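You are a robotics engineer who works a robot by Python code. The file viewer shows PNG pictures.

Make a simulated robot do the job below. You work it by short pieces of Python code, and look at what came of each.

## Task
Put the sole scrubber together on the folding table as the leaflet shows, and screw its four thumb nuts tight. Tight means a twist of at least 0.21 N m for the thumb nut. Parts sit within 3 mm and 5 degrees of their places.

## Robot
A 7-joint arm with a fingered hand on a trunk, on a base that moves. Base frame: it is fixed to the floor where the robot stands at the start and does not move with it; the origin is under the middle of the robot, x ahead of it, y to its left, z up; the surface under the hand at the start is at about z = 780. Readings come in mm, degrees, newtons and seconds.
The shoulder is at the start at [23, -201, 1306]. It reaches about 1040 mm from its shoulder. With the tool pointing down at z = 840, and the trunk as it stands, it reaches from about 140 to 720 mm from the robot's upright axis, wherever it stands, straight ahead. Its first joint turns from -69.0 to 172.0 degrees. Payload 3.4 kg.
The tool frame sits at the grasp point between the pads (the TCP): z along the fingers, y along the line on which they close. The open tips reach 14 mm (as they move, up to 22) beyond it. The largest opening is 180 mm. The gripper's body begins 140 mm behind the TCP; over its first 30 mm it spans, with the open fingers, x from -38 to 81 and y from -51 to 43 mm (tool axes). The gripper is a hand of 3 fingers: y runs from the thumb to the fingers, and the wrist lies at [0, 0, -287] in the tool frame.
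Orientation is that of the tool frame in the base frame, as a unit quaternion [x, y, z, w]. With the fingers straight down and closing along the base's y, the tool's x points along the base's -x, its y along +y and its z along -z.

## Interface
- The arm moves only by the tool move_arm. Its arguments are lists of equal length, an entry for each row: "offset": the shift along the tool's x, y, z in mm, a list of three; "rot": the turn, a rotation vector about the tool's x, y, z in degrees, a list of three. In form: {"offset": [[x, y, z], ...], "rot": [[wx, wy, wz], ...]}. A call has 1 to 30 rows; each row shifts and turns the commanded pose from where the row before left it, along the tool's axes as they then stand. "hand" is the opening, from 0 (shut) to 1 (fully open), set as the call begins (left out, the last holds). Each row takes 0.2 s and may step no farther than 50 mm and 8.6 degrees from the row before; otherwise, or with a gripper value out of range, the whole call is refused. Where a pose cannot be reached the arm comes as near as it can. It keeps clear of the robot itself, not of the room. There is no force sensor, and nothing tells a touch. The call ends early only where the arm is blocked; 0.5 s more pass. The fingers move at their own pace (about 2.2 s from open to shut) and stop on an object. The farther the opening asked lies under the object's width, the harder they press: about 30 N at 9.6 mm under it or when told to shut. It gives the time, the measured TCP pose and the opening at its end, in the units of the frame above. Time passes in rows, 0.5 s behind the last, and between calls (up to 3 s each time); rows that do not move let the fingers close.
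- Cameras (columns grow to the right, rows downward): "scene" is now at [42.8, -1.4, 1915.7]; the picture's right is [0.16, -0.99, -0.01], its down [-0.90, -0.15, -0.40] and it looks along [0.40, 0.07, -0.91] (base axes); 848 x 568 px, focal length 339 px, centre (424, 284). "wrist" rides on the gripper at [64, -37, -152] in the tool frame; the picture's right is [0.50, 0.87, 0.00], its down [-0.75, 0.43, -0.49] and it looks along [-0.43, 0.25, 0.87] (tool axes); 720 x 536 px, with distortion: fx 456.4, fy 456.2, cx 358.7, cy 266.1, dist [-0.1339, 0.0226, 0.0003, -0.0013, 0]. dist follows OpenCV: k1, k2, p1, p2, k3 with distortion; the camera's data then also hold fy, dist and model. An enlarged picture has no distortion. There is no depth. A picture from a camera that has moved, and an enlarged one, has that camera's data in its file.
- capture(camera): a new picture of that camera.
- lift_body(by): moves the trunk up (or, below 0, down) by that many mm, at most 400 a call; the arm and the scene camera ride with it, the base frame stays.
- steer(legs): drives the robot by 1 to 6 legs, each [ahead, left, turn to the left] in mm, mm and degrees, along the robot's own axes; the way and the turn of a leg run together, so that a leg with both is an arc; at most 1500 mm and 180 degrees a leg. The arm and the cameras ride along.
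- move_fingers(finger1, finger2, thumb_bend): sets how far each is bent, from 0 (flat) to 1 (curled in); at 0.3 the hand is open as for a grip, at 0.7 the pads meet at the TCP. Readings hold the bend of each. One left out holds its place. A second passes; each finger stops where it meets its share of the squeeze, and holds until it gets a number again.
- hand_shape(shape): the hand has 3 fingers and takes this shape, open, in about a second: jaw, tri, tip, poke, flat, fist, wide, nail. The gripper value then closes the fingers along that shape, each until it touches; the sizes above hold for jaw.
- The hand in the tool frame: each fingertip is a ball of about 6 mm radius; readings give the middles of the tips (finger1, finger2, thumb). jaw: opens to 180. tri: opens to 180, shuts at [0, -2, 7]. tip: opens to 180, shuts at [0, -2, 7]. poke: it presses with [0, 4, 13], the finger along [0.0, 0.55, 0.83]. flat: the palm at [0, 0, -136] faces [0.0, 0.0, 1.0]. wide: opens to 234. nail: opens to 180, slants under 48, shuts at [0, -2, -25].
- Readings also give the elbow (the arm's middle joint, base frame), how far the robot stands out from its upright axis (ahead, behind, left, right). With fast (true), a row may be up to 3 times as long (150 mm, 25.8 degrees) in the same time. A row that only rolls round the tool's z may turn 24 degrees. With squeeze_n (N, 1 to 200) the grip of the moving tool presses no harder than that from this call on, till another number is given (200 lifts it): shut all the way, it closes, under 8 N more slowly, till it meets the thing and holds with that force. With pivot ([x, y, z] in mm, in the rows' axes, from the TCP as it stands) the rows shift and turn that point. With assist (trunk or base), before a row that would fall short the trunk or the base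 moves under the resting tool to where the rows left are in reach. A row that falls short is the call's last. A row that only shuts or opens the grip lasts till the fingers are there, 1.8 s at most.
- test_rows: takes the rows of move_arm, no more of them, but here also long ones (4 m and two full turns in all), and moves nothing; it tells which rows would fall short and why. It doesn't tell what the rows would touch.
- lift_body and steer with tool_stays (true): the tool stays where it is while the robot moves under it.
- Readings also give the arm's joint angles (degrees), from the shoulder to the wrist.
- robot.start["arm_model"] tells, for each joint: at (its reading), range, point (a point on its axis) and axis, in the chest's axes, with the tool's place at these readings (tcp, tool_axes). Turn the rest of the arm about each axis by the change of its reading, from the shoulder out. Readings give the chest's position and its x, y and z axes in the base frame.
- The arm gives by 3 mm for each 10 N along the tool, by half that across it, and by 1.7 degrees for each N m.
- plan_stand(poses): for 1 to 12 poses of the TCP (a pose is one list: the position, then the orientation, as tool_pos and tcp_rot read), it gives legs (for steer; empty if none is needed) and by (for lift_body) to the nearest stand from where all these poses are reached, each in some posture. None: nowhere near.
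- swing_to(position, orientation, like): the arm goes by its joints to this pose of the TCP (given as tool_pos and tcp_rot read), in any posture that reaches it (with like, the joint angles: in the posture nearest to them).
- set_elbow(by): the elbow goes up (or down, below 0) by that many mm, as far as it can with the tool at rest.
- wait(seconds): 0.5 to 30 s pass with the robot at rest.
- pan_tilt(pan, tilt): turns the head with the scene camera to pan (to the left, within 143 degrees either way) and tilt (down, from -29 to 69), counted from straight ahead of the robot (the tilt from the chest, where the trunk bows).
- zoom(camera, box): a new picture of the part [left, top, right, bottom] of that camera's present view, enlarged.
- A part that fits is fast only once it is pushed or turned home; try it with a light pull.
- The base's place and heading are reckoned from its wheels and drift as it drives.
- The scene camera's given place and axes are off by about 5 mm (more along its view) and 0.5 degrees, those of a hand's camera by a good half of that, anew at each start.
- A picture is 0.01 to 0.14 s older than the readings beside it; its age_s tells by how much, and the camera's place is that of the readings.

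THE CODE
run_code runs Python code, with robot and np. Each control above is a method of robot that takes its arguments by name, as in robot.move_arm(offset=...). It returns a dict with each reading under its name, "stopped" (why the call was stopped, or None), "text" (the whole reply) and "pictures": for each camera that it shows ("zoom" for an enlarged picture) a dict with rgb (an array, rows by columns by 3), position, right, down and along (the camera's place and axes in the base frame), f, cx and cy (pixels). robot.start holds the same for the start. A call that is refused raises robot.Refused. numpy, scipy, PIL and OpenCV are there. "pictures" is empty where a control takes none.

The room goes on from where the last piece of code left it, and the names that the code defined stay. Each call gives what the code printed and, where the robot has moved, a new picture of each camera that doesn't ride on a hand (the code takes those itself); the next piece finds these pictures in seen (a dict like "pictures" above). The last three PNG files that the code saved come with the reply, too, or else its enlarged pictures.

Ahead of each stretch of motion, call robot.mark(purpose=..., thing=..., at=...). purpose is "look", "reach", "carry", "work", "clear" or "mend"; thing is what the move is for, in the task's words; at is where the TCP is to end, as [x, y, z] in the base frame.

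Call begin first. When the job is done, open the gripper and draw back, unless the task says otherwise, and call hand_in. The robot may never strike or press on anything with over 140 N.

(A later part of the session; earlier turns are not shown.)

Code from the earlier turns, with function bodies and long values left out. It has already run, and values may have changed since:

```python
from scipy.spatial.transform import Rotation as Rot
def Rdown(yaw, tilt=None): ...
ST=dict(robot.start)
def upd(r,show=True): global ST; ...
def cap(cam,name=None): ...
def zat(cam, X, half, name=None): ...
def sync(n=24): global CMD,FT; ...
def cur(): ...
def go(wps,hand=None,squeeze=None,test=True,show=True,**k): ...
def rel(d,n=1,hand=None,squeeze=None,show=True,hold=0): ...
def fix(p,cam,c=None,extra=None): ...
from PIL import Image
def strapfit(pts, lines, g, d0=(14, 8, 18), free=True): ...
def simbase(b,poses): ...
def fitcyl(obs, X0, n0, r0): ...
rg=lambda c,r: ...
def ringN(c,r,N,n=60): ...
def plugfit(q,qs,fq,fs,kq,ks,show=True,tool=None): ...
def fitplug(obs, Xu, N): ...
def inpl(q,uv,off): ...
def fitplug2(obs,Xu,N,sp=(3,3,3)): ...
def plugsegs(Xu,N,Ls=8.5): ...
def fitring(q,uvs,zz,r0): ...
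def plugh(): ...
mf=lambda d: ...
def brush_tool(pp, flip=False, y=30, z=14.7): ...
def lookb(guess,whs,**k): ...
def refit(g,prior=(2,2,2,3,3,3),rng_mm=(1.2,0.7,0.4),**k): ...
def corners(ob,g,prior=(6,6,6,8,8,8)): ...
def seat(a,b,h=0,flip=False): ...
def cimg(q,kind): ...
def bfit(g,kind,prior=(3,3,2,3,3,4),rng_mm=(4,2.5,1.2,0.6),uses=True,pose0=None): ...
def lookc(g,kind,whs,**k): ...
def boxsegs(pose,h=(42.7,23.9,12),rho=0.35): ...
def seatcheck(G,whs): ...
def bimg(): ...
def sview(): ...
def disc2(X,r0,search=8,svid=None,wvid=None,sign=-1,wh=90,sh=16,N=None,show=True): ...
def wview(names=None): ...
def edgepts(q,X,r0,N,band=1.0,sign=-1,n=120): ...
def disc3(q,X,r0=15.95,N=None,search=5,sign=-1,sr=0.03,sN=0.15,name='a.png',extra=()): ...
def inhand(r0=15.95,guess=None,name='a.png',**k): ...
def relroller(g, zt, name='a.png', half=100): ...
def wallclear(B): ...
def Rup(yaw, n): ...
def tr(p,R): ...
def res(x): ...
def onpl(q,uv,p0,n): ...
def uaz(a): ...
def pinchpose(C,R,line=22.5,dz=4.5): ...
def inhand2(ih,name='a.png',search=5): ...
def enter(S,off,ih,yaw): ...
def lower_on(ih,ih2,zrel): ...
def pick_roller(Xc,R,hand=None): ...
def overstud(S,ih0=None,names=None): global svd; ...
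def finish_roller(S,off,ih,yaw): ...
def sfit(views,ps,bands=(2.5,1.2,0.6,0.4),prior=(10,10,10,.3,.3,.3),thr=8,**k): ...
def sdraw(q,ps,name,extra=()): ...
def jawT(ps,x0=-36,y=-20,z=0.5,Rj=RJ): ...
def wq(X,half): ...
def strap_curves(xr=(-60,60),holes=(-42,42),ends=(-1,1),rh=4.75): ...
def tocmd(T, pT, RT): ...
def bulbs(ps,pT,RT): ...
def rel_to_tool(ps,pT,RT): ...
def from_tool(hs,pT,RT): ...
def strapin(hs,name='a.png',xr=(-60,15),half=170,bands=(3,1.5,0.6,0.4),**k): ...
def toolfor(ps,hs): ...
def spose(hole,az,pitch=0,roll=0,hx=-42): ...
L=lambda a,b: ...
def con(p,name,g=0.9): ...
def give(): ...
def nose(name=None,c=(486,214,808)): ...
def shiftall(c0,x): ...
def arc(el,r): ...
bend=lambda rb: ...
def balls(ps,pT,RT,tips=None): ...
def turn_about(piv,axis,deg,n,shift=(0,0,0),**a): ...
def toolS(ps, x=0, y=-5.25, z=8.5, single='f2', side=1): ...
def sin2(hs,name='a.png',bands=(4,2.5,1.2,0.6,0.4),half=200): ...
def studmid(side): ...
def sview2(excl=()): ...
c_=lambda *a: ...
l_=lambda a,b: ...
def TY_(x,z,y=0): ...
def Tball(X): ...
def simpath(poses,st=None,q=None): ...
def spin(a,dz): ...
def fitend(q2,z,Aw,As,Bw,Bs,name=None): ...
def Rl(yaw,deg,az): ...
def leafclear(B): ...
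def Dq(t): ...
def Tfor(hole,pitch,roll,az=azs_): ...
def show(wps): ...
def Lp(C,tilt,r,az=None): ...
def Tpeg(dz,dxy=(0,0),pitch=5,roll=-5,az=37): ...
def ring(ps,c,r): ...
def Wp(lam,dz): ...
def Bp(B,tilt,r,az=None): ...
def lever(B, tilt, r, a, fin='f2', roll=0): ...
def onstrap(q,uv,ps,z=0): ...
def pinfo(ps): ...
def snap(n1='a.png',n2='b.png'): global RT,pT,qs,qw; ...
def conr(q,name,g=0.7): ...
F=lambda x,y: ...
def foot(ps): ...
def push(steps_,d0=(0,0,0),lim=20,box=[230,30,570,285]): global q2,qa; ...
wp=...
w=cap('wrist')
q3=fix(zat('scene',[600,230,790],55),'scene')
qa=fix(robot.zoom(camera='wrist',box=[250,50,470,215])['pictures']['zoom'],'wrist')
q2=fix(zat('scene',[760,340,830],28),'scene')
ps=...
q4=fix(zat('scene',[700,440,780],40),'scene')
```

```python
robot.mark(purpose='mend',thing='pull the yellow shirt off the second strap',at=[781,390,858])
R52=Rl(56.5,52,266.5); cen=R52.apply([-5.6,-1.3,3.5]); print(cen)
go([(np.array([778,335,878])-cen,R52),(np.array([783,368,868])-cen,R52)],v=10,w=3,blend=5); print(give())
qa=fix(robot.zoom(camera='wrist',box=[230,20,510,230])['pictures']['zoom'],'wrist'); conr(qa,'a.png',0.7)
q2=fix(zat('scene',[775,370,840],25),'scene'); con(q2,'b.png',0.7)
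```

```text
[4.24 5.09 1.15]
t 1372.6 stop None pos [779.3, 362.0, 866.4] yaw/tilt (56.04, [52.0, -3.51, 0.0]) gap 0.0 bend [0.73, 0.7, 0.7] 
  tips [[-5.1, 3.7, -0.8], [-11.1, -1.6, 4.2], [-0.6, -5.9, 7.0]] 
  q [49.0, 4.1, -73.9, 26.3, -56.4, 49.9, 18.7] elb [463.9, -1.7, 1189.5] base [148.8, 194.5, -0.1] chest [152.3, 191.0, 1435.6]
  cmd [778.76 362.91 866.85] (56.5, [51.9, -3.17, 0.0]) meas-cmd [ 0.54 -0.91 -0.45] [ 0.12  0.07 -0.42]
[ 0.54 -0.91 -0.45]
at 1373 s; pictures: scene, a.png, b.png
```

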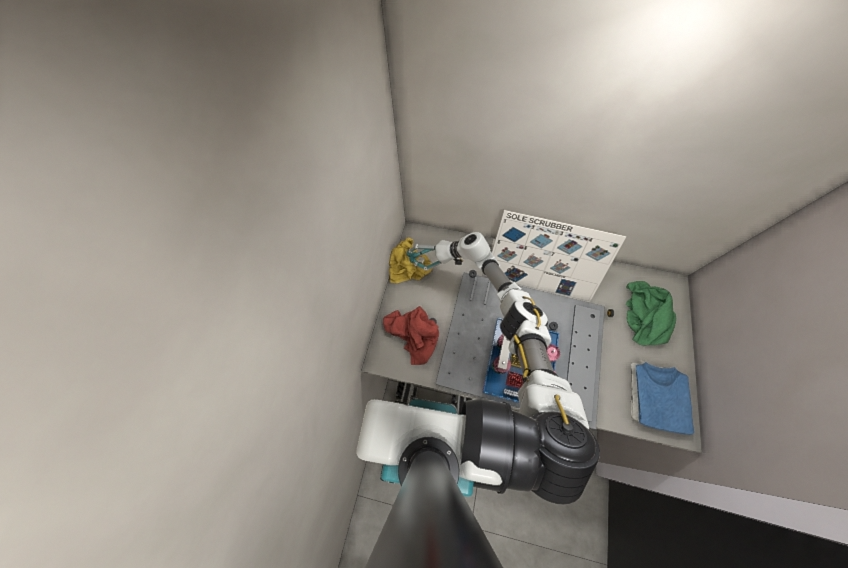

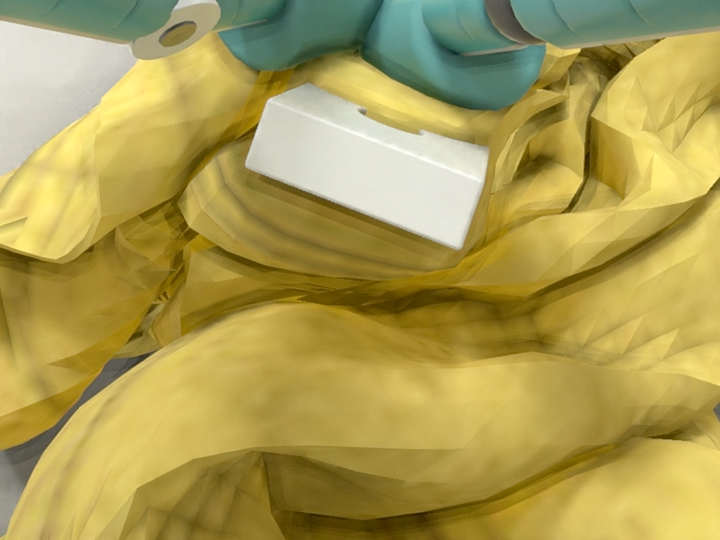

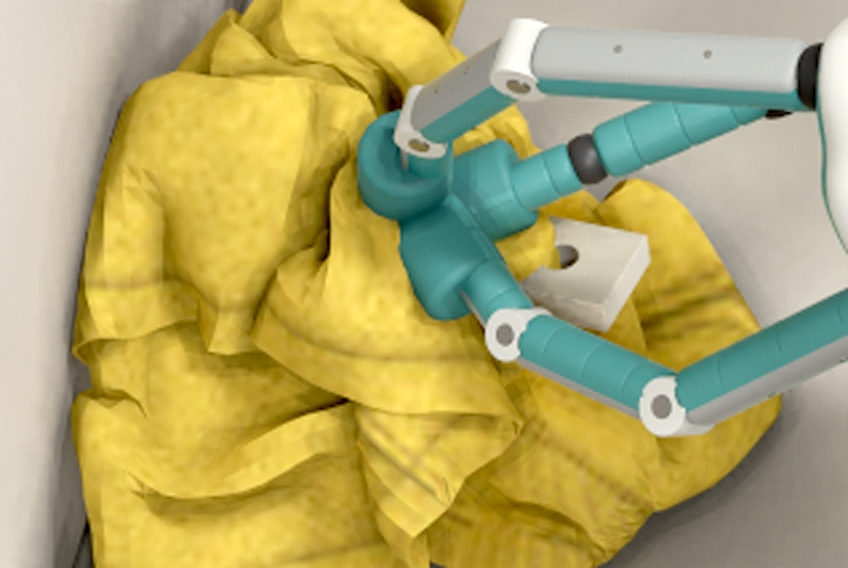

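```python
ps=strapfit([(qa,c_(-60,14,0),F(266,101),2),(qa,c_(-60,-14,0),F(483,184),2),(qa,c_(-60,14,-8),F(245,165),2),(qa,c_(-60,-14,-8),F(461,251),2),(q2,c_(-60,-14,0),(645,234),2),(q2,c_(-60,14,0),(601,305),2),(q2,c_(-60,14,-8),(605,333),2),(q2,c_(-42,0,0),(561,256),3)],
 [(qa,l_((-60,14,0),(60,14,0)),F(305,83),2),(qa,l_((-60,-14,0),(60,-14,0)),F(489,146),2),(q2,l_((-60,-14,0),(60,-14,0)),(552,216),2),(q2,l_((-60,14,0),(60,14,0)),(525,283),3)],spose([778,340,850],85,15,15),free=False)
pinfo(ps); foot(ps); sdraw(q2,ps,'b.png')
p0=cur()[0]
for d_ in ((1,20,-8),(2,35,-15),(2,40,-25)): print(robot.test_rows(offset=[cur()[1].inv().apply(d_).tolist()],rot=[[0,0,0]])['text'][:200])
simpath([(p0+[2,35,-15],R52)])
```

```text
res [-0.4 -0.2 -0.8 -0.5  0.1  0.7 -0.5  1.1  0.6  2.5  0.3  2.7 -0.4  0.8 -1.1  1.1  0.6 -1.5  0.8  3.1  0.   0.   0. ] d [14.  8. 18.]
[788.66 377.04 844.46] [79.27 11.2  18.7 ]
f1 strap frame [-18.5  14.8  20.6] z 871.8
f2 strap frame [-12.    8.3  23. ] z 870.8
th strap frame [-14.7   5.6  11.9] z 860.2
hole [780.99 336.56 852.62] near [777.7  319.21 856.12] far [799.63 434.86 832.8 ]
{(1, 1): [-342.0, 164.0, -173.0], (2, 0): [-261.0, 104.0, -135.0], (1, 0): [-268.0, 175.0, -161.0]}
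[[812.0, 432.0, 828.0], [810.0, 431.0, 821.0], [787.0, 438.0, 837.0], [784.0, 437.0, 830.0]]
every row is in reach
fingertips at the last pose, as now bent (base frame): [[780.0, 386.0, 863.0], [786.0, 390.0, 862.0], [786.0, 385.0, 852.0]]
every row is in reach
fingertips at the last pose, as now bent (base frame): [[781.0, 401.0, 856.0], [788.0, 405.0, 855.0], [787.0, 400.0, 845.0]]
every row is in reach
fingertips at the last pose, as now bent (base frame): [[781.0, 406.0, 846.0], [787.0, 410.0, 845.0], [787.0, 405.0, 835.0]]
[781. 398. 852.] (56.5, [51.9, -3.17, 0.0]) [ 50.  -7. -73.   7. -52.  53.   9.] 0.3 {'right': (670, 'upper'), 'left': (132, 'hand'), 'far': (157, 'wrist'), 'table': (78, 'cam')}
at 1373 s; pictures: scene, b.png
```

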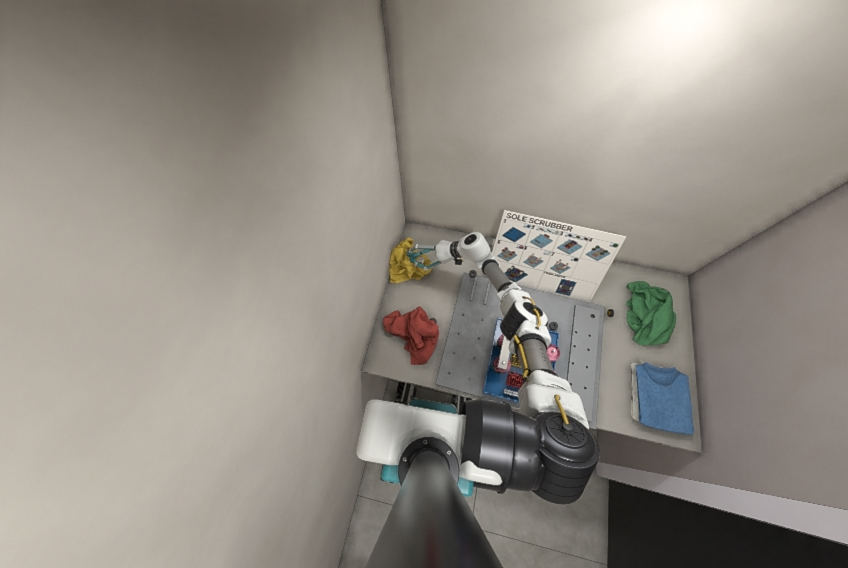

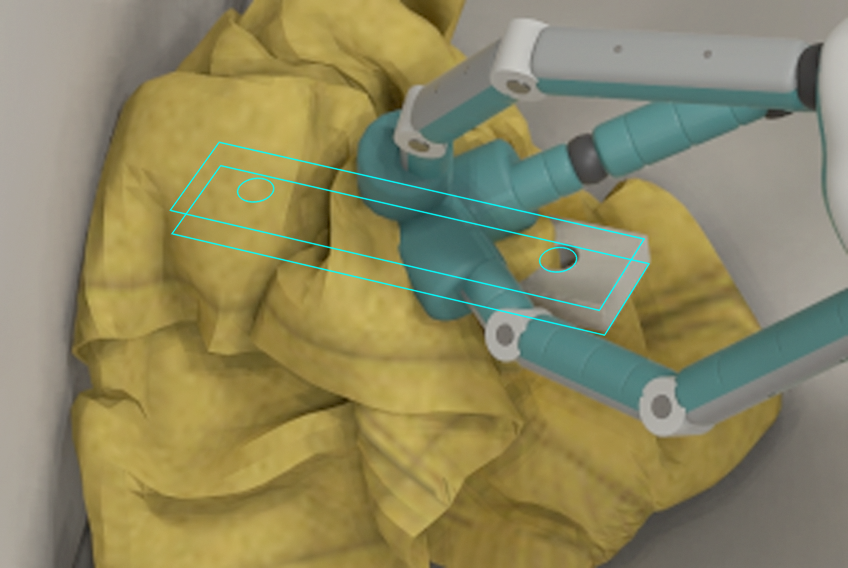

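```python
r=upd(robot.lift_body(by=-140,tool_stays=True)); sync()
def push2(n,d,d0=(0,0,0),lim=20,box=[230,20,510,230],sz=22):
    global qa,q2
    ims=[]; last=-9; d=np.array(d,float); u=d/np.linalg.norm(d)
    for k in range(n):
        rel(d+(np.array(d0) if k==0 else 0),2,show=False); gv=give(); f=-gv@u
        print(cur()[0].round(0),gv.round(1),'along',f.round(1),'rot',np.degrees((Rot.from_quat(ST['tcp_rot'])*cur()[1].inv()).as_rotvec()).round(1),ST['bend'],ST['fingertips'])
        z=robot.zoom(camera='wrist',box=box)['pictures']['zoom']; ims.append(z['rgb'][::-1,::-1][::2,::2])
        if f>lim or (last>4 and f<last-2.5): break
        last=f
    ims=ims[-6:]
    while len(ims)<6: ims.append(ims[0]*0)
    Image.fromarray(np.clip(np.vstack([np.hstack(ims[:3]),np.hstack(ims[3:6])])*1.4,0,255).astype(np.uint8)).save('w.png')
    qa=fix(z,'wrist'); conr(qa,'a.png',0.8)
    q2=fix(zat('scene',cur()[0]+[0,-5,-15],sz),'scene'); con(q2,'b.png',0.7)
push2(5,(0.5,4.7,-1.7),(9,0,0),lim=8,sz=26)
```

```text
t 1375.9 stop None pos [779.7, 361.6, 866.8] yaw/tilt (56.44, [51.89, -3.12, 0.0]) gap 0.0 bend [0.73, 0.7, 0.7] 
  tips [[-5.1, 3.7, -0.8], [-11.1, -1.6, 4.2], [-0.6, -5.9, 7.0]] 
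  q [59.3, 17.9, -79.1, 56.1, -63.4, 46.9, 44.8] elb [493.2, -94.0, 1105.6] base [148.8, 194.5, -0.1] chest [155.9, 189.6, 1297.3]
CMD [779.21 361.68 866.23] (56.46, [51.94, -3.22, 0.0]) res 0.27 FT [[-5.1, 3.0, -0.0], [-10.1, -1.1, 4.0], [-0.1, -5.9, 7.1]]
[789. 366. 865.] [ 0.2 -0.2  0.5] along 0.3 rot [0.  0.1 0.1] [0.73, 0.7, 0.7] [[-5.1, 3.7, -0.8], [-11.1, -1.6, 4.2], [-0.6, -5.9, 7.0]]
[789. 371. 863.] [-0.1 -0.9  1.4] along 1.3 rot [0.  0.1 0.1] [0.73, 0.7, 0.7] [[-5.1, 3.7, -0.8], [-11.1, -1.6, 4.2], [-0.6, -5.9, 7.0]]
[790. 376. 861.] [ 1.  -0.8  2.6] along 1.5 rot [-0.1  0.1  0. ] [0.73, 0.7, 0.7] [[-5.1, 3.7, -0.8], [-11.1, -1.6, 4.2], [-0.6, -5.9, 7.0]]
[790. 380. 859.] [-0.3 -0.8  0.5] along 0.9 rot [-0.1  0.1  0. ] [0.73, 0.7, 0.7] [[-5.1, 3.7, -0.8], [-11.1, -1.6, 4.2], [-0.6, -5.9, 7.0]]
[791. 385. 858.] [ 0.5 -1.4  1.1] along 1.6 rot [-0.1  0.1  0. ] [0.73, 0.7, 0.7] [[-5.1, 3.7, -0.8], [-11.1, -1.6, 4.2], [-0.6, -5.9, 7.0]]
at 1381 s; pictures: scene, w.png, a.png, b.png
```

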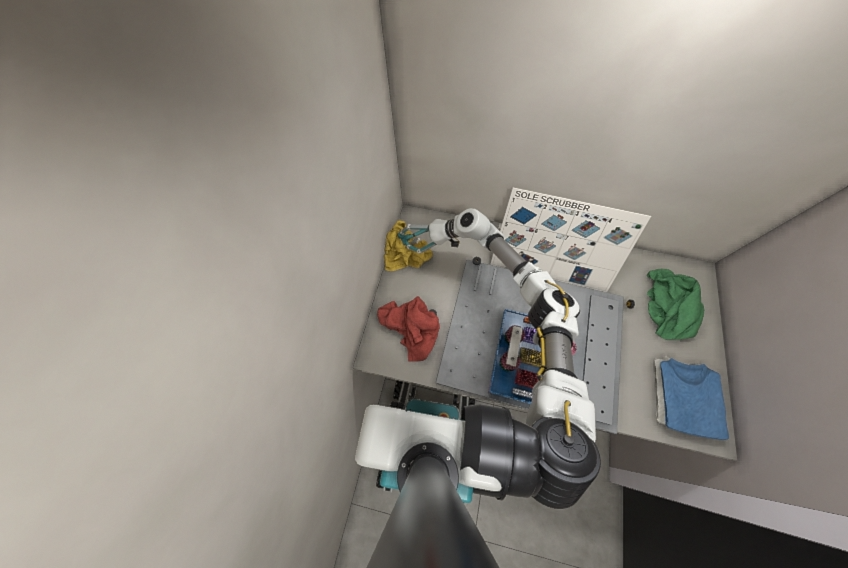

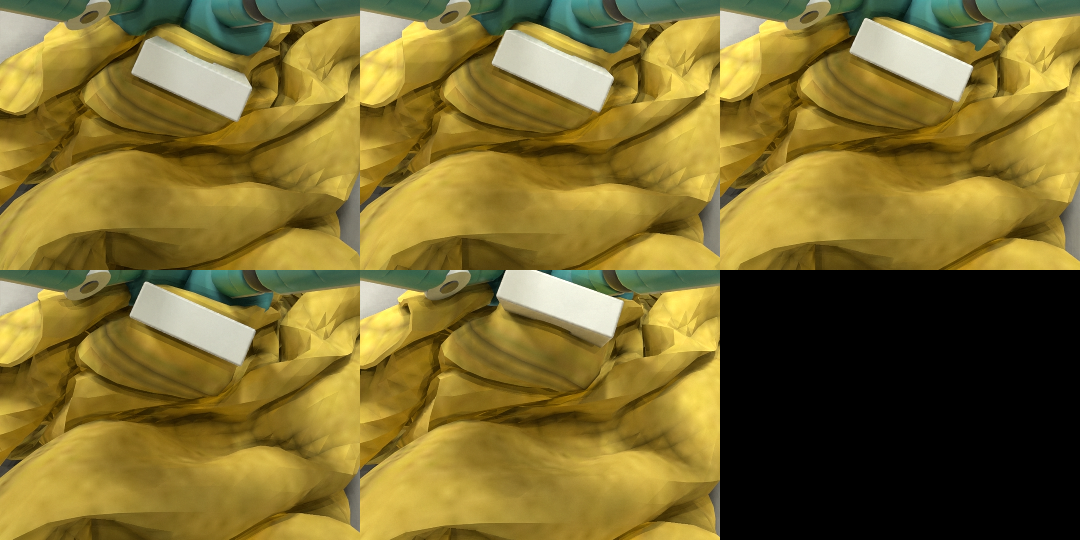

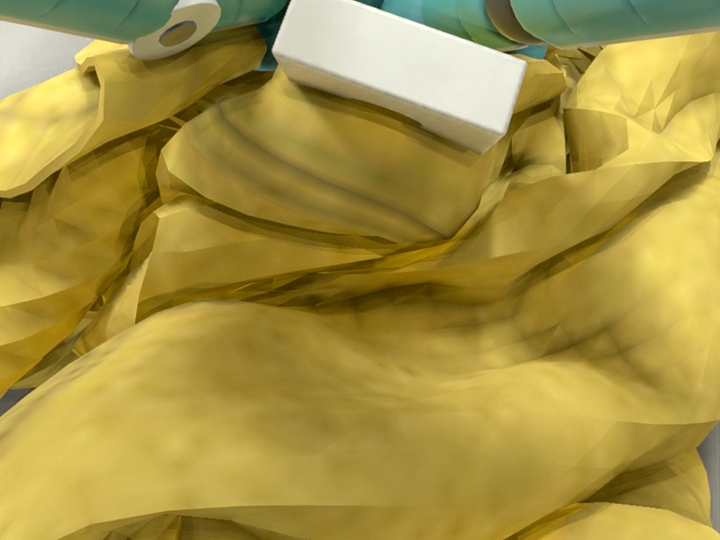

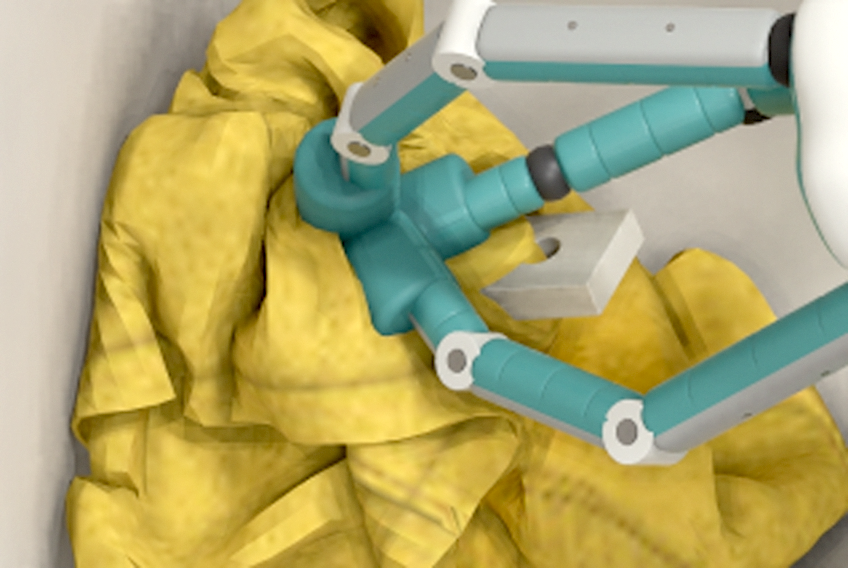

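```python
qa=fix(robot.zoom(camera='wrist',box=[290,150,450,270])['pictures']['zoom'],'wrist'); conr(qa,'a.png',0.8)
q2=fix(zat('scene',[785,350,860],14),'scene'); con(q2,'b.png',0.7)
```

```text
at 1381 s; pictures: a.png, b.png
```

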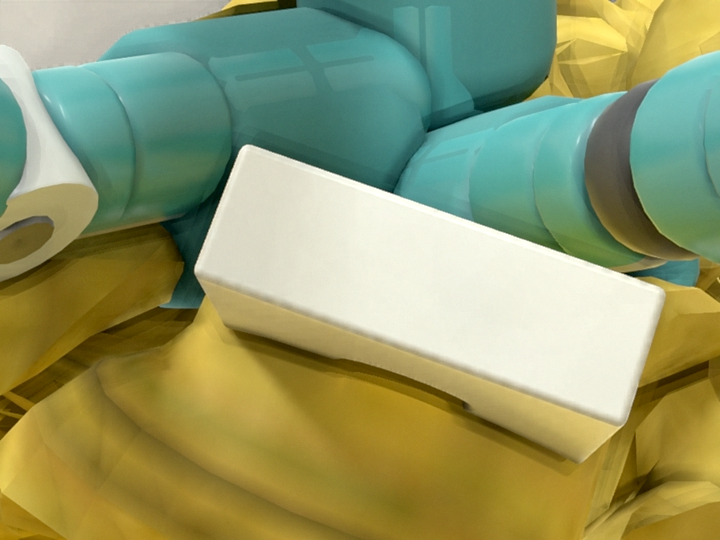

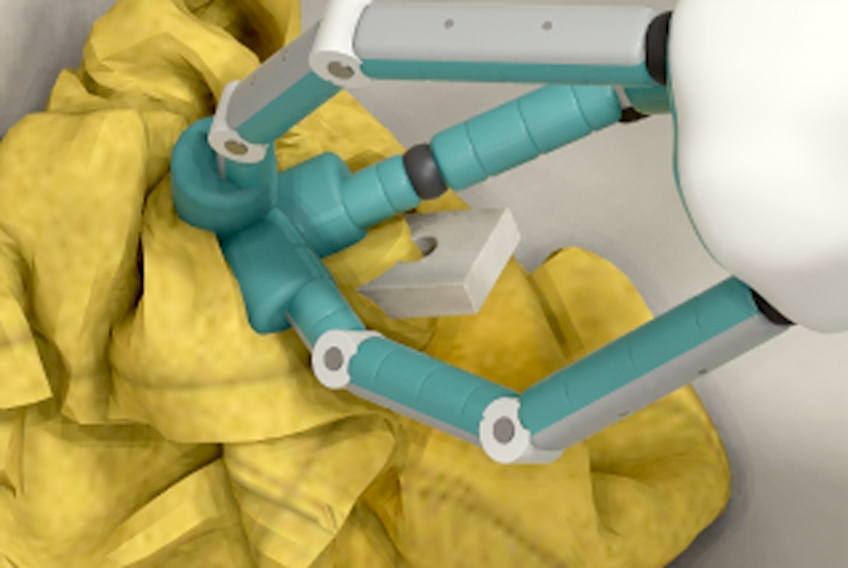

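```python
ps=strapfit([(qa,c_(-60,14,0),F(243,142),3),(qa,c_(-60,-14,0),F(667,289),3),(qa,c_(-60,14,-8),F(194,274),3),(qa,c_(-60,-14,-8),F(624,426),3),(q2,c_(-60,-14,0),(508,207),2),(q2,c_(-60,14,0),(463,281),2),(q2,c_(-60,14,-8),(476,314),2),(q2,c_(-60,-14,-8),(520,238),2),(q2,c_(-42,0,0),(423,246),3)],
 [(qa,l_((-60,-14,-8),(60,-14,-8)),F(580,463),2),(qa,l_((-60,14,-8),(60,14,-8)),F(226,325),3),(q2,l_((-60,-14,0),(60,-14,0)),(409,213),2),(q2,l_((-60,14,0),(60,14,0)),(360,287),3),(q2,l_((-60,14,-8),(60,14,-8)),(392,318),2)],spose([786,352,860],80,35,15),free=False)
pinfo(ps); foot(ps)
```

```text
res [ 1.7 -0.6 -0.7 -3.3  1.4  3.1 -1.3  0.3  0.2 -0.   0.1  0.9 -0.4 -1.2  0.  -1.2 -2.4  0.9  0.   0.1  0.1  0.5 -1.   0.   0.   0. ] d [14.  8. 18.]
[796.67 391.95 840.31] [87.31 24.65 20.62]
f1 strap frame [-14.7  12.2  16.3] z 864.2
f2 strap frame [-9.3  5.5 20.2] z 863.1
th strap frame [-9.2  2.9  8.8] z 852.6
hole [794.88 353.82 857.82] near [794.11 337.47 865.33] far [799.23 446.42 815.28]
{(1, 1): [-293.0, 187.0, -259.0], (2, 0): [-227.0, 123.0, -203.0], (1, 0): [-224.0, 194.0, -228.0]}
[[812.0, 444.0, 811.0], [809.0, 441.0, 804.0], [786.0, 449.0, 820.0], [783.0, 446.0, 813.0]]
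at 1381 s; pictures: none, as the robot has not moved
```

```python
push2(8,(0.2,3.5,-3.6),lim=12,box=[230,70,510,280],sz=22)
```

```text
[791. 389. 854.] [ 0.1 -1.3  2. ] along 2.3 rot [-0.1  0.1  0. ] [0.73, 0.7, 0.7] [[-5.1, 3.7, -0.8], [-11.1, -1.6, 4.2], [-0.6, -5.9, 7.0]]
[791. 392. 851.] [ 0.8 -3.1  0.8] along 2.7 rot [-0.1  0.1  0. ] [0.73, 0.7, 0.7] [[-5.1, 3.7, -0.8], [-10.0, 0.0, 4.0], [-0.6, -5.9, 7.0]]
[791. 396. 847.] [ 0.8 -4.3  2.4] along 4.6 rot [-0.1 -0.  -0. ] [0.73, 0.7, 0.71] [[-5.1, 3.7, -0.8], [-10.0, 0.0, 4.0], [-0.2, -4.7, 6.7]]
[792. 399. 843.] [ 2.6 -5.6  1.8] along 5.0 rot [-0.1 -0.  -0. ] [0.73, 0.7, 0.71] [[-5.1, 3.7, -0.8], [-10.0, 0.0, 4.0], [-0.2, -4.7, 6.7]]
[792. 403. 840.] [ 1.8 -6.   4. ] along 6.9 rot [-0.1 -0.  -0. ] [0.73, 0.7, 0.71] [[-5.1, 3.7, -0.8], [-10.0, 0.0, 4.0], [0.3, -5.3, 5.7]]
[792. 406. 836.] [ 3.2 -7.   4.1] along 7.6 rot [-0.1  0.  -0.2] [0.73, 0.7, 0.71] [[-5.1, 3.7, -0.8], [-10.0, 0.0, 4.0], [0.3, -5.3, 5.7]]
[792. 410. 833.] [ 2.6 -9.7  5.4] along 10.5 rot [-0.2 -0.1 -0.3] [0.73, 0.7, 0.72] [[-5.0, 4.0, 0.3], [-10.5, 1.1, 3.9], [0.3, -5.3, 5.7]]
[792. 413. 829.] [ 4.7 -7.9  4.7] along 8.6 rot [-0.3 -0.1 -0.4] [0.73, 0.7, 0.72] [[-5.0, 4.0, 0.3], [-10.5, 1.1, 3.9], [-0.3, -4.1, 6.3]]
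at 1389 s; pictures: scene, w.png, a.png, b.png
```

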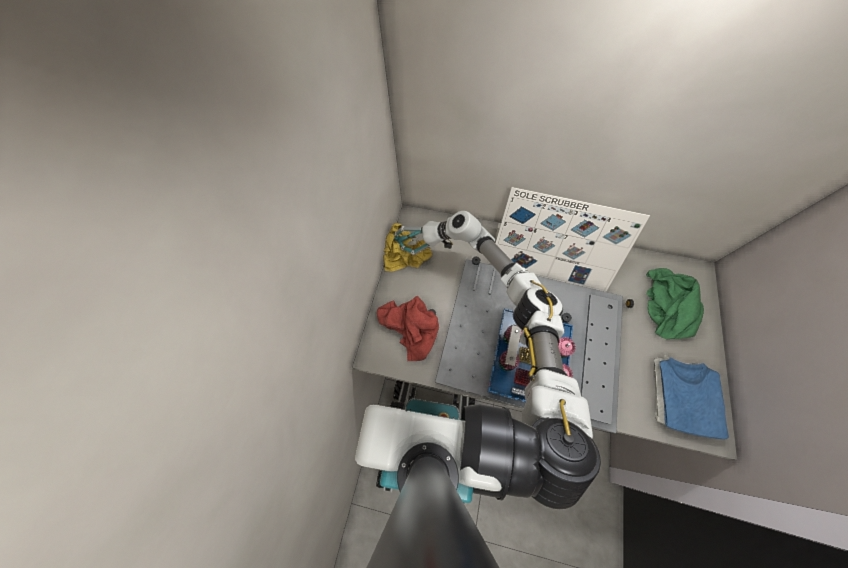

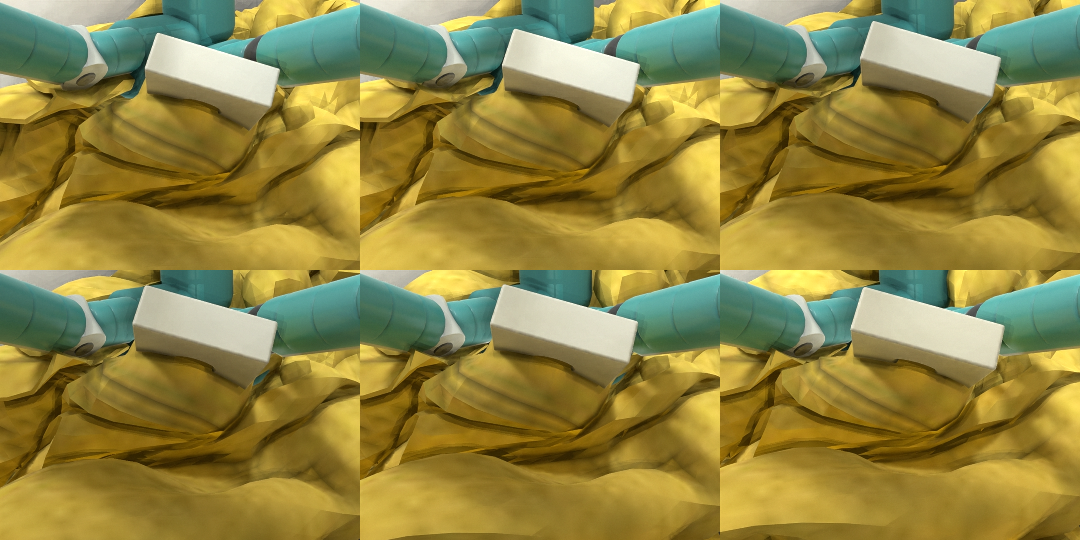

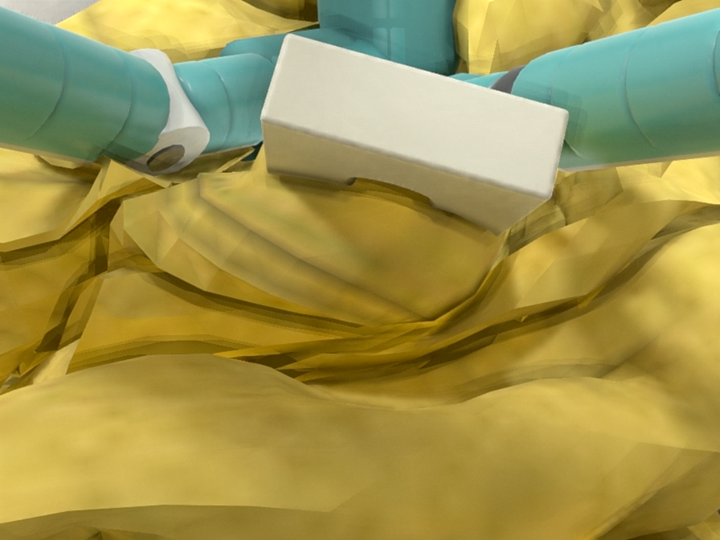

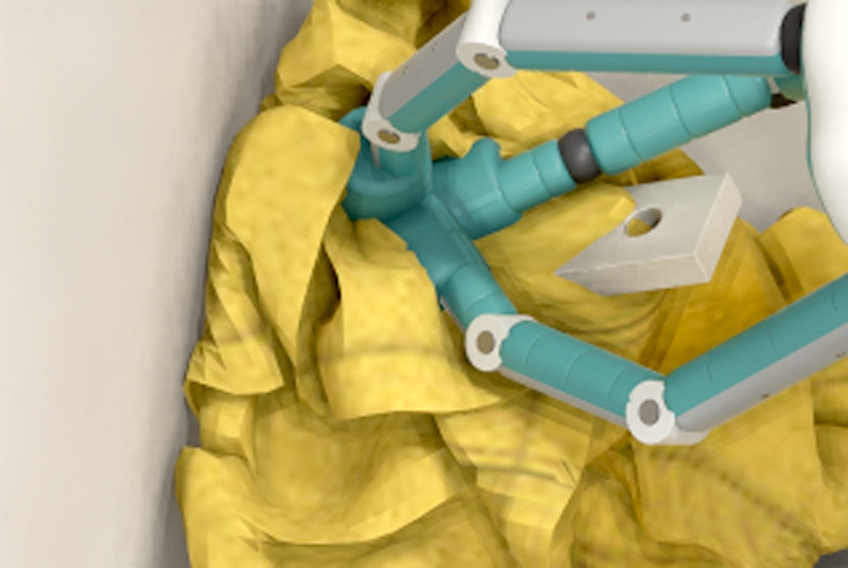

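```python
ps=strapfit([(qa,c_(-60,14,0),F(288,33),2),(qa,c_(-60,-14,0),F(569,110),2),(qa,c_(-60,14,-8),F(260,120),2),(qa,c_(-60,-14,-8),F(552,199),2),(q2,c_(-60,-14,0),(727,173),2),(q2,c_(-60,14,0),(696,252),2),(q2,c_(-60,14,-8),(708,283),2),(q2,c_(-60,-14,-8),(741,200),2),(q2,c_(-42,0,0),(642,222),3)],
 [(qa,l_((-60,-14,-8),(60,-14,-8)),F(500,234),2),(qa,l_((-60,14,-8),(60,14,-8)),F(267,172),3),(q2,l_((-60,-14,0),(60,-14,0)),(625,187),2),(q2,l_((-60,14,0),(60,14,0)),(556,273),3),(q2,l_((-60,14,-8),(60,14,-8)),(607,295),2)],ps,free=False)
pinfo(ps); foot(ps); print(onstrap(q2,(635,203),ps,0),onstrap(q2,(635,203),ps,3))
q3=fix(zat('scene',ps[0]+ps[1].apply([-35,0,0]),8),'scene'); con(q3,'a.png',0.9)
```

```text
res [ 0.9 -0.5 -1.8 -2.2 -0.6  3.  -1.2  1.3  0.6  1.  -1.2  2.9 -0.4  0.6  0.2  0.7 -0.3  0.9 -0.9  0.9  0.5  0.4  0.4  0.   0.   0. ] d [14.  8. 18.]
[797.75 394.38 826.9 ] [91.36 24.7  17.25]
f1 strap frame [ 9.   6.  15.7] z 838.4
f2 strap frame [12.8  1.2 19.5] z 838.8
th strap frame [12.5 -1.2  8. ] z 828.3
hole [798.65 356.24 844.45] near [799.04 339.89 851.97] far [796.45 448.88 801.83]
{(1, 1): [-283.0, 230.0, -236.0], (2, 0): [-222.0, 158.0, -185.0], (1, 0): [-214.0, 231.0, -204.0]}
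[[810.0, 447.0, 798.0], [808.0, 444.0, 791.0], [783.0, 450.0, 806.0], [781.0, 447.0, 799.0]]
[-37.7  -8.1   0. ] [-40.3  -4.3   3. ]
at 1389 s; pictures: a.png
```

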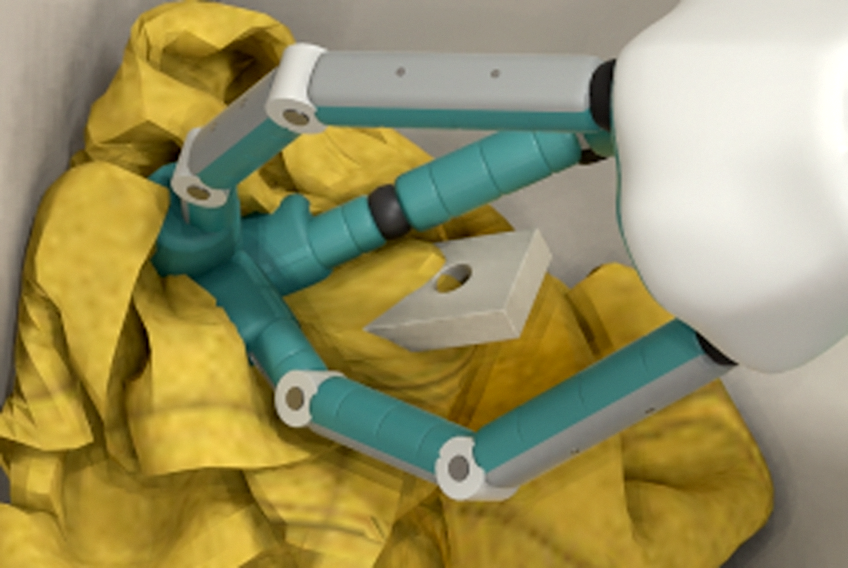

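```python
push2(5,(0.0,4.7,-1.8),lim=17.5,box=[230,70,510,280],sz=18)
```

```text
[792. 418. 827.] [  5.4 -12.6   5.5] along 13.7 rot [-0.3 -0.1 -0.4] [0.73, 0.7, 0.72] [[-5.0, 4.0, 0.3], [-10.5, 1.1, 3.9], [0.0, -5.5, 5.6]]
[792. 423. 825.] [ 0.8 -2.   2.9] along 2.9 rot [-0.  -0.1 -0.1] [0.73, 0.7, 0.72] [[-5.0, 4.0, 0.3], [-10.5, 1.1, 3.9], [0.0, -5.5, 5.6]]
at 1390 s; pictures: scene, w.png, a.png, b.png
```

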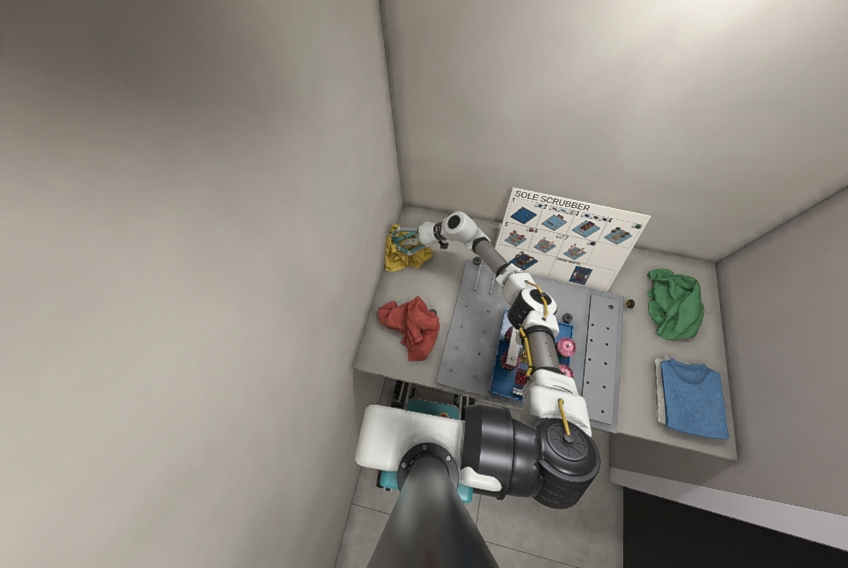

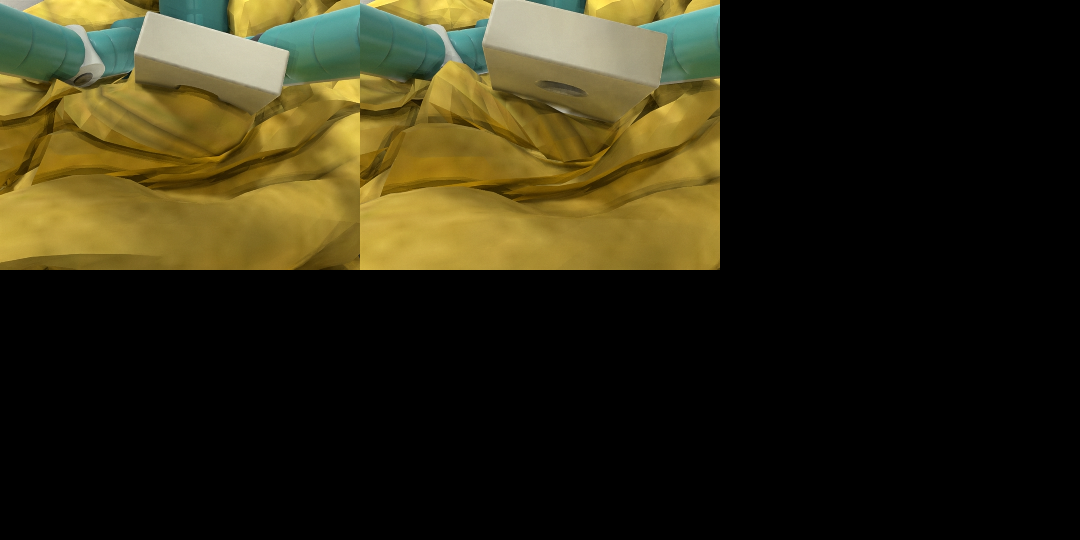

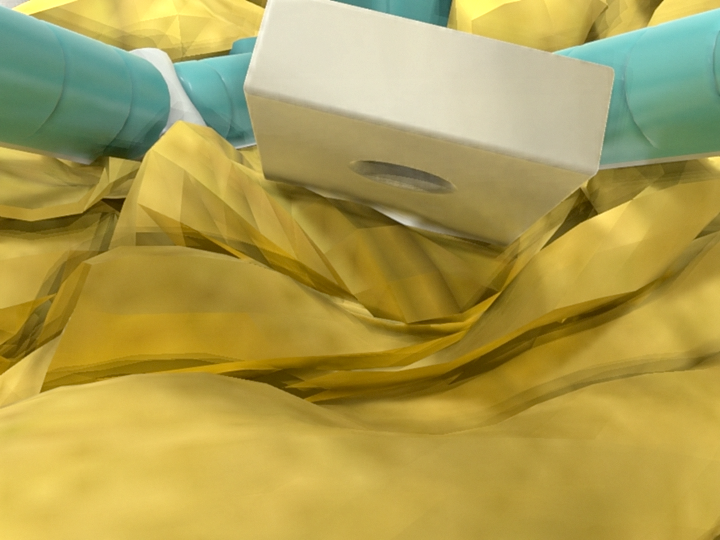

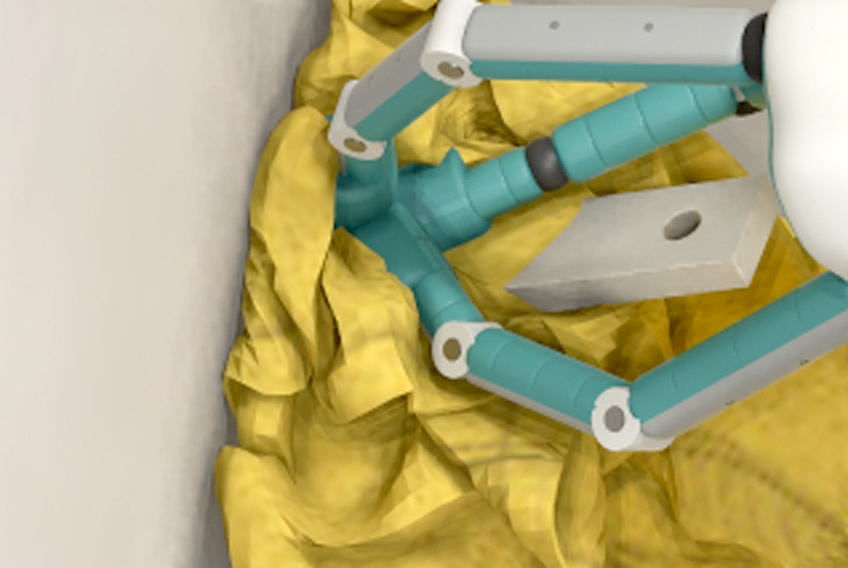

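```python
robot.mark(purpose='mend',thing='pull the yellow shirt off the second strap',at=[715,385,850])
go([((785,412,848),Rl(56.5,42,266.5)),((750,400,853),Rl(56.5,36,266.5)),((715,388,850),Rl(56.5,33,266.5))],v=10,w=3,blend=6)
w=cap('wrist'); conr(w,'a.png',0.8)
q2=fix(zat('scene',[770,370,830],30),'scene'); con(q2,'b.png',0.7)
```

```text
t 1393.2 stop None pos [715.5, 386.7, 850.9] yaw/tilt (56.45, [33.14, -2.01, 0.0]) gap 0.0 bend [0.73, 0.7, 0.71] 
  tips [[-4.0, 3.9, -0.3], [-9.5, 0.3, 3.7], [0.0, -5.5, 5.6]] 
  q [72.6, 14.5, -96.2, 67.4, -80.3, 46.5, 78.0] elb [532.2, -71.8, 1174.6] base [145.9, 193.8, 0.4] chest [156.1, 189.8, 1296.7]
  cmd [715. 388. 850.] (56.5, [32.94, -2.01, 0.0]) meas-cmd [ 0.5 -1.3  0.9] [ 0.2   0.04 -0.04]
at 1393 s; pictures: scene, a.png, b.png
```

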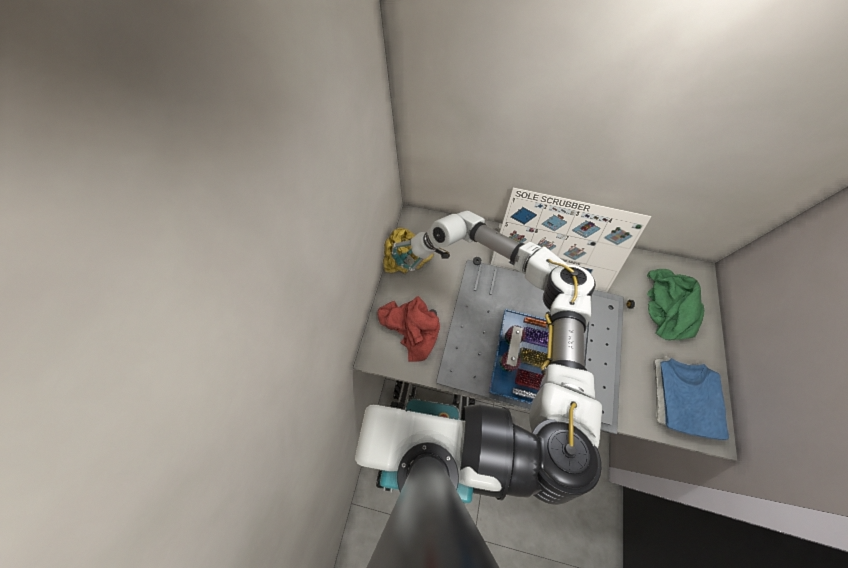

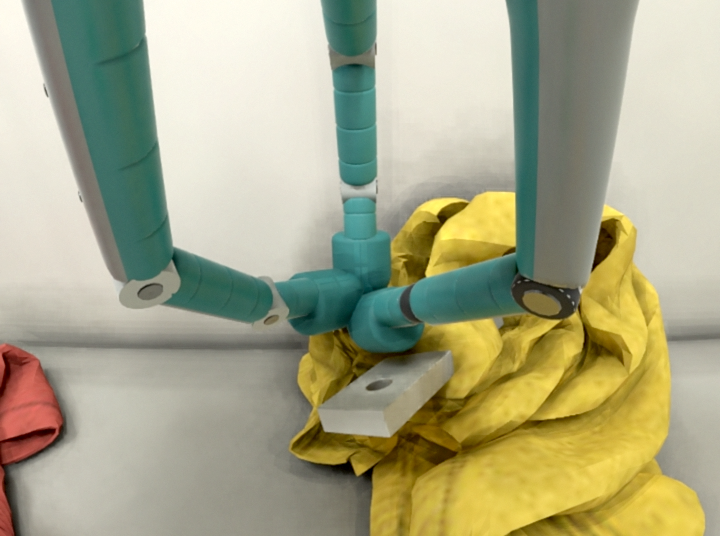

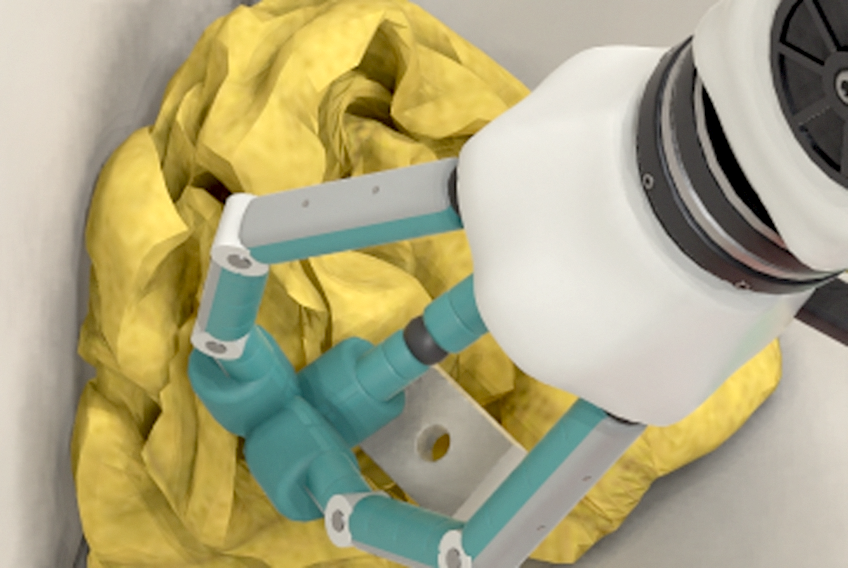

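```python
robot.mark(purpose='reach',thing='second strap',at=[722,352,890])
r=upd(robot.move_fingers(finger1=0.6,finger2=0.6,thumb_bend=0.63),False)
go([((716,378,885),Rl(50,25,266.5)),((720,350,900),Rl(20,8,266.5))],v=18,w=6,blend=10)
qa,pT,RT=wq([735,365,835],170); conr(qa,'a.png',0.8)
q2=fix(zat('scene',[745,370,830],28),'scene'); con(q2,'b.png',0.7)
```

```text
t 1396.6 stop None pos [720.0, 349.7, 899.7] yaw/tilt (19.85, [8.0, -0.46, 0.0]) gap 28.9 bend [0.6, 0.6, 0.64] 
  tips [[25.3, 13.9, 7.4], [-25.5, 14.5, 7.2], [0.4, -21.8, 8.0]] 
  q [87.7, 3.6, -104.8, 61.1, -81.4, 68.5, 126.5] elb [553.4, 2.8, 1266.8] base [145.9, 193.8, 0.4] chest [157.4, 190.3, 1297.0]
  cmd [720. 350. 900.] (20.0, [7.99, -0.49, 0.0]) meas-cmd [ 0.  -0.3 -0.3] [ 0.01  0.05 -0.15]
at 1397 s; pictures: scene, a.png, b.png
```

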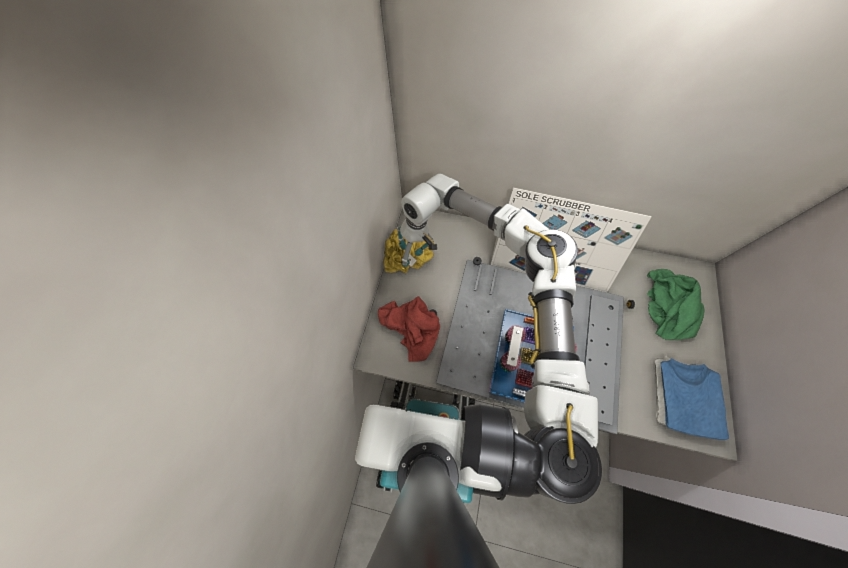

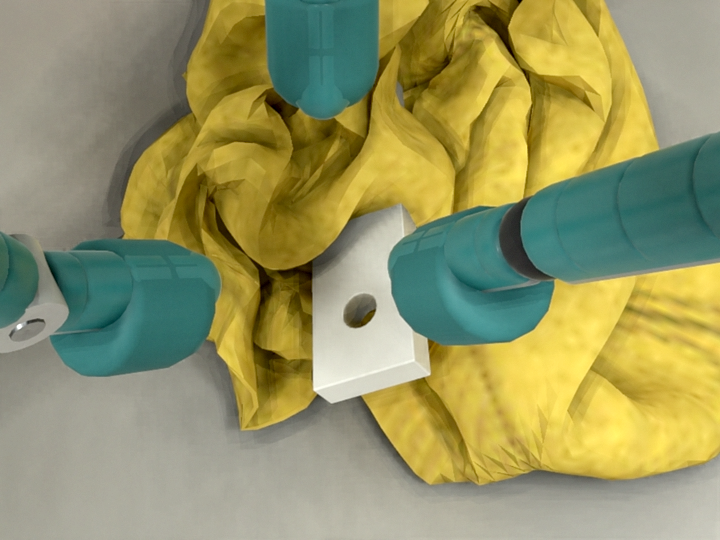

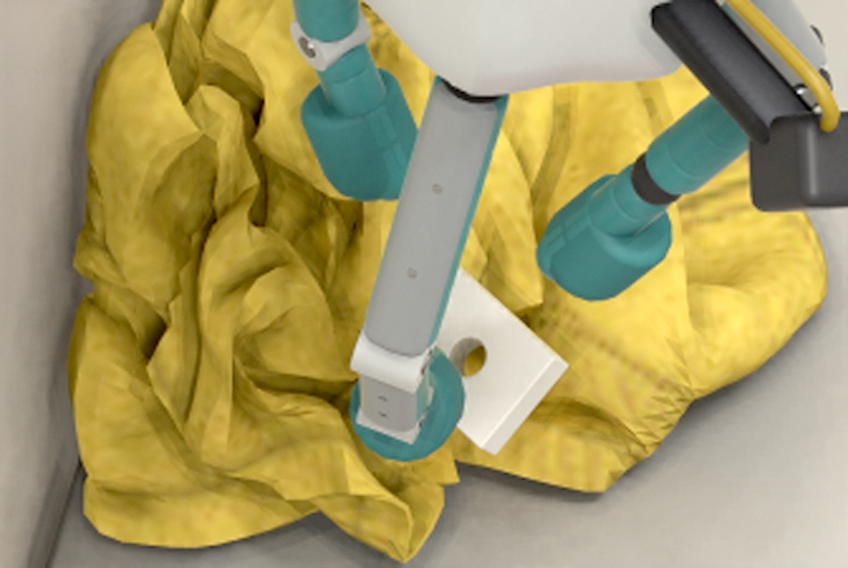

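```python
ps=strapfit([(qa,c_(-60,14,0),F(313,390),1.5),(qa,c_(-60,-14,0),F(416,360),1.5),(qa,c_(-60,14,-8),F(332,404),1.5),(qa,c_(-60,-14,-8),F(431,374),1.5),(qa,c_(-42,0,0),F(360,310),1.5),(q2,c_(-60,-14,0),(558,358),3),(q2,c_(-60,14,0),(481,448),3),(q2,c_(-60,-14,-8),(569,366),3),(q2,c_(-42,0,0),(469,357),3)],
 [(qa,l_((-60,14,0),(60,14,0)),F(313,262),1.5),(qa,l_((-60,-14,0),(60,-14,0)),F(401,204),1.5),(q2,l_((-60,-14,0),(60,-14,0)),(463,268),3)],spose([727,362,835],47,10,-15),free=False)
pinfo(ps); foot(ps); sdraw(qa,ps,'a.png'); Image.open('a.png').rotate(180).save('a.png')
print(onstrap(qa,F(313,262),ps),onstrap(qa,F(352,218),ps),onstrap(qa,F(401,204),ps),onstrap(qa,F(400,95),ps))
```

```text
res [-0.5 -1.1  0.3 -0.5  0.7  0.3 -0.1 -0.  -0.2 -0.1 -0.9 -0.6 -0.1 -0.2  0.1 -1.  -0.4 -0.6  0.2 -0.5  0.7  0.   0.   0. ] d [14.  8. 18.]
[753.32 389.17 827.23] [ 52.07   5.22 -25.72]
f1 strap frame [-70.5  -0.7  65.6] z 892.8
f2 strap frame [-27.8 -27.8  60.3] z 895.8
th strap frame [-67.9 -38.2  43.6] z 889.0
hole [727.61 356.18 831.04] near [716.59 342.05 832.68] far [790.05 436.3  821.77]
{(1, 1): [-398.0, 16.0, -61.0], (2, 0): [-293.0, -9.0, -62.0], (1, 0): [-334.0, 51.0, -38.0]}
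[[800.0, 429.0, 828.0], [803.0, 426.0, 821.0], [780.0, 444.0, 816.0], [782.0, 441.0, 809.0]]
[-22.6  13.9   0. ] [-13.    1.3   0. ] [-14.5 -13.8   0. ] [ 24.  -16.5   0. ]
at 1397 s; pictures: a.png
```

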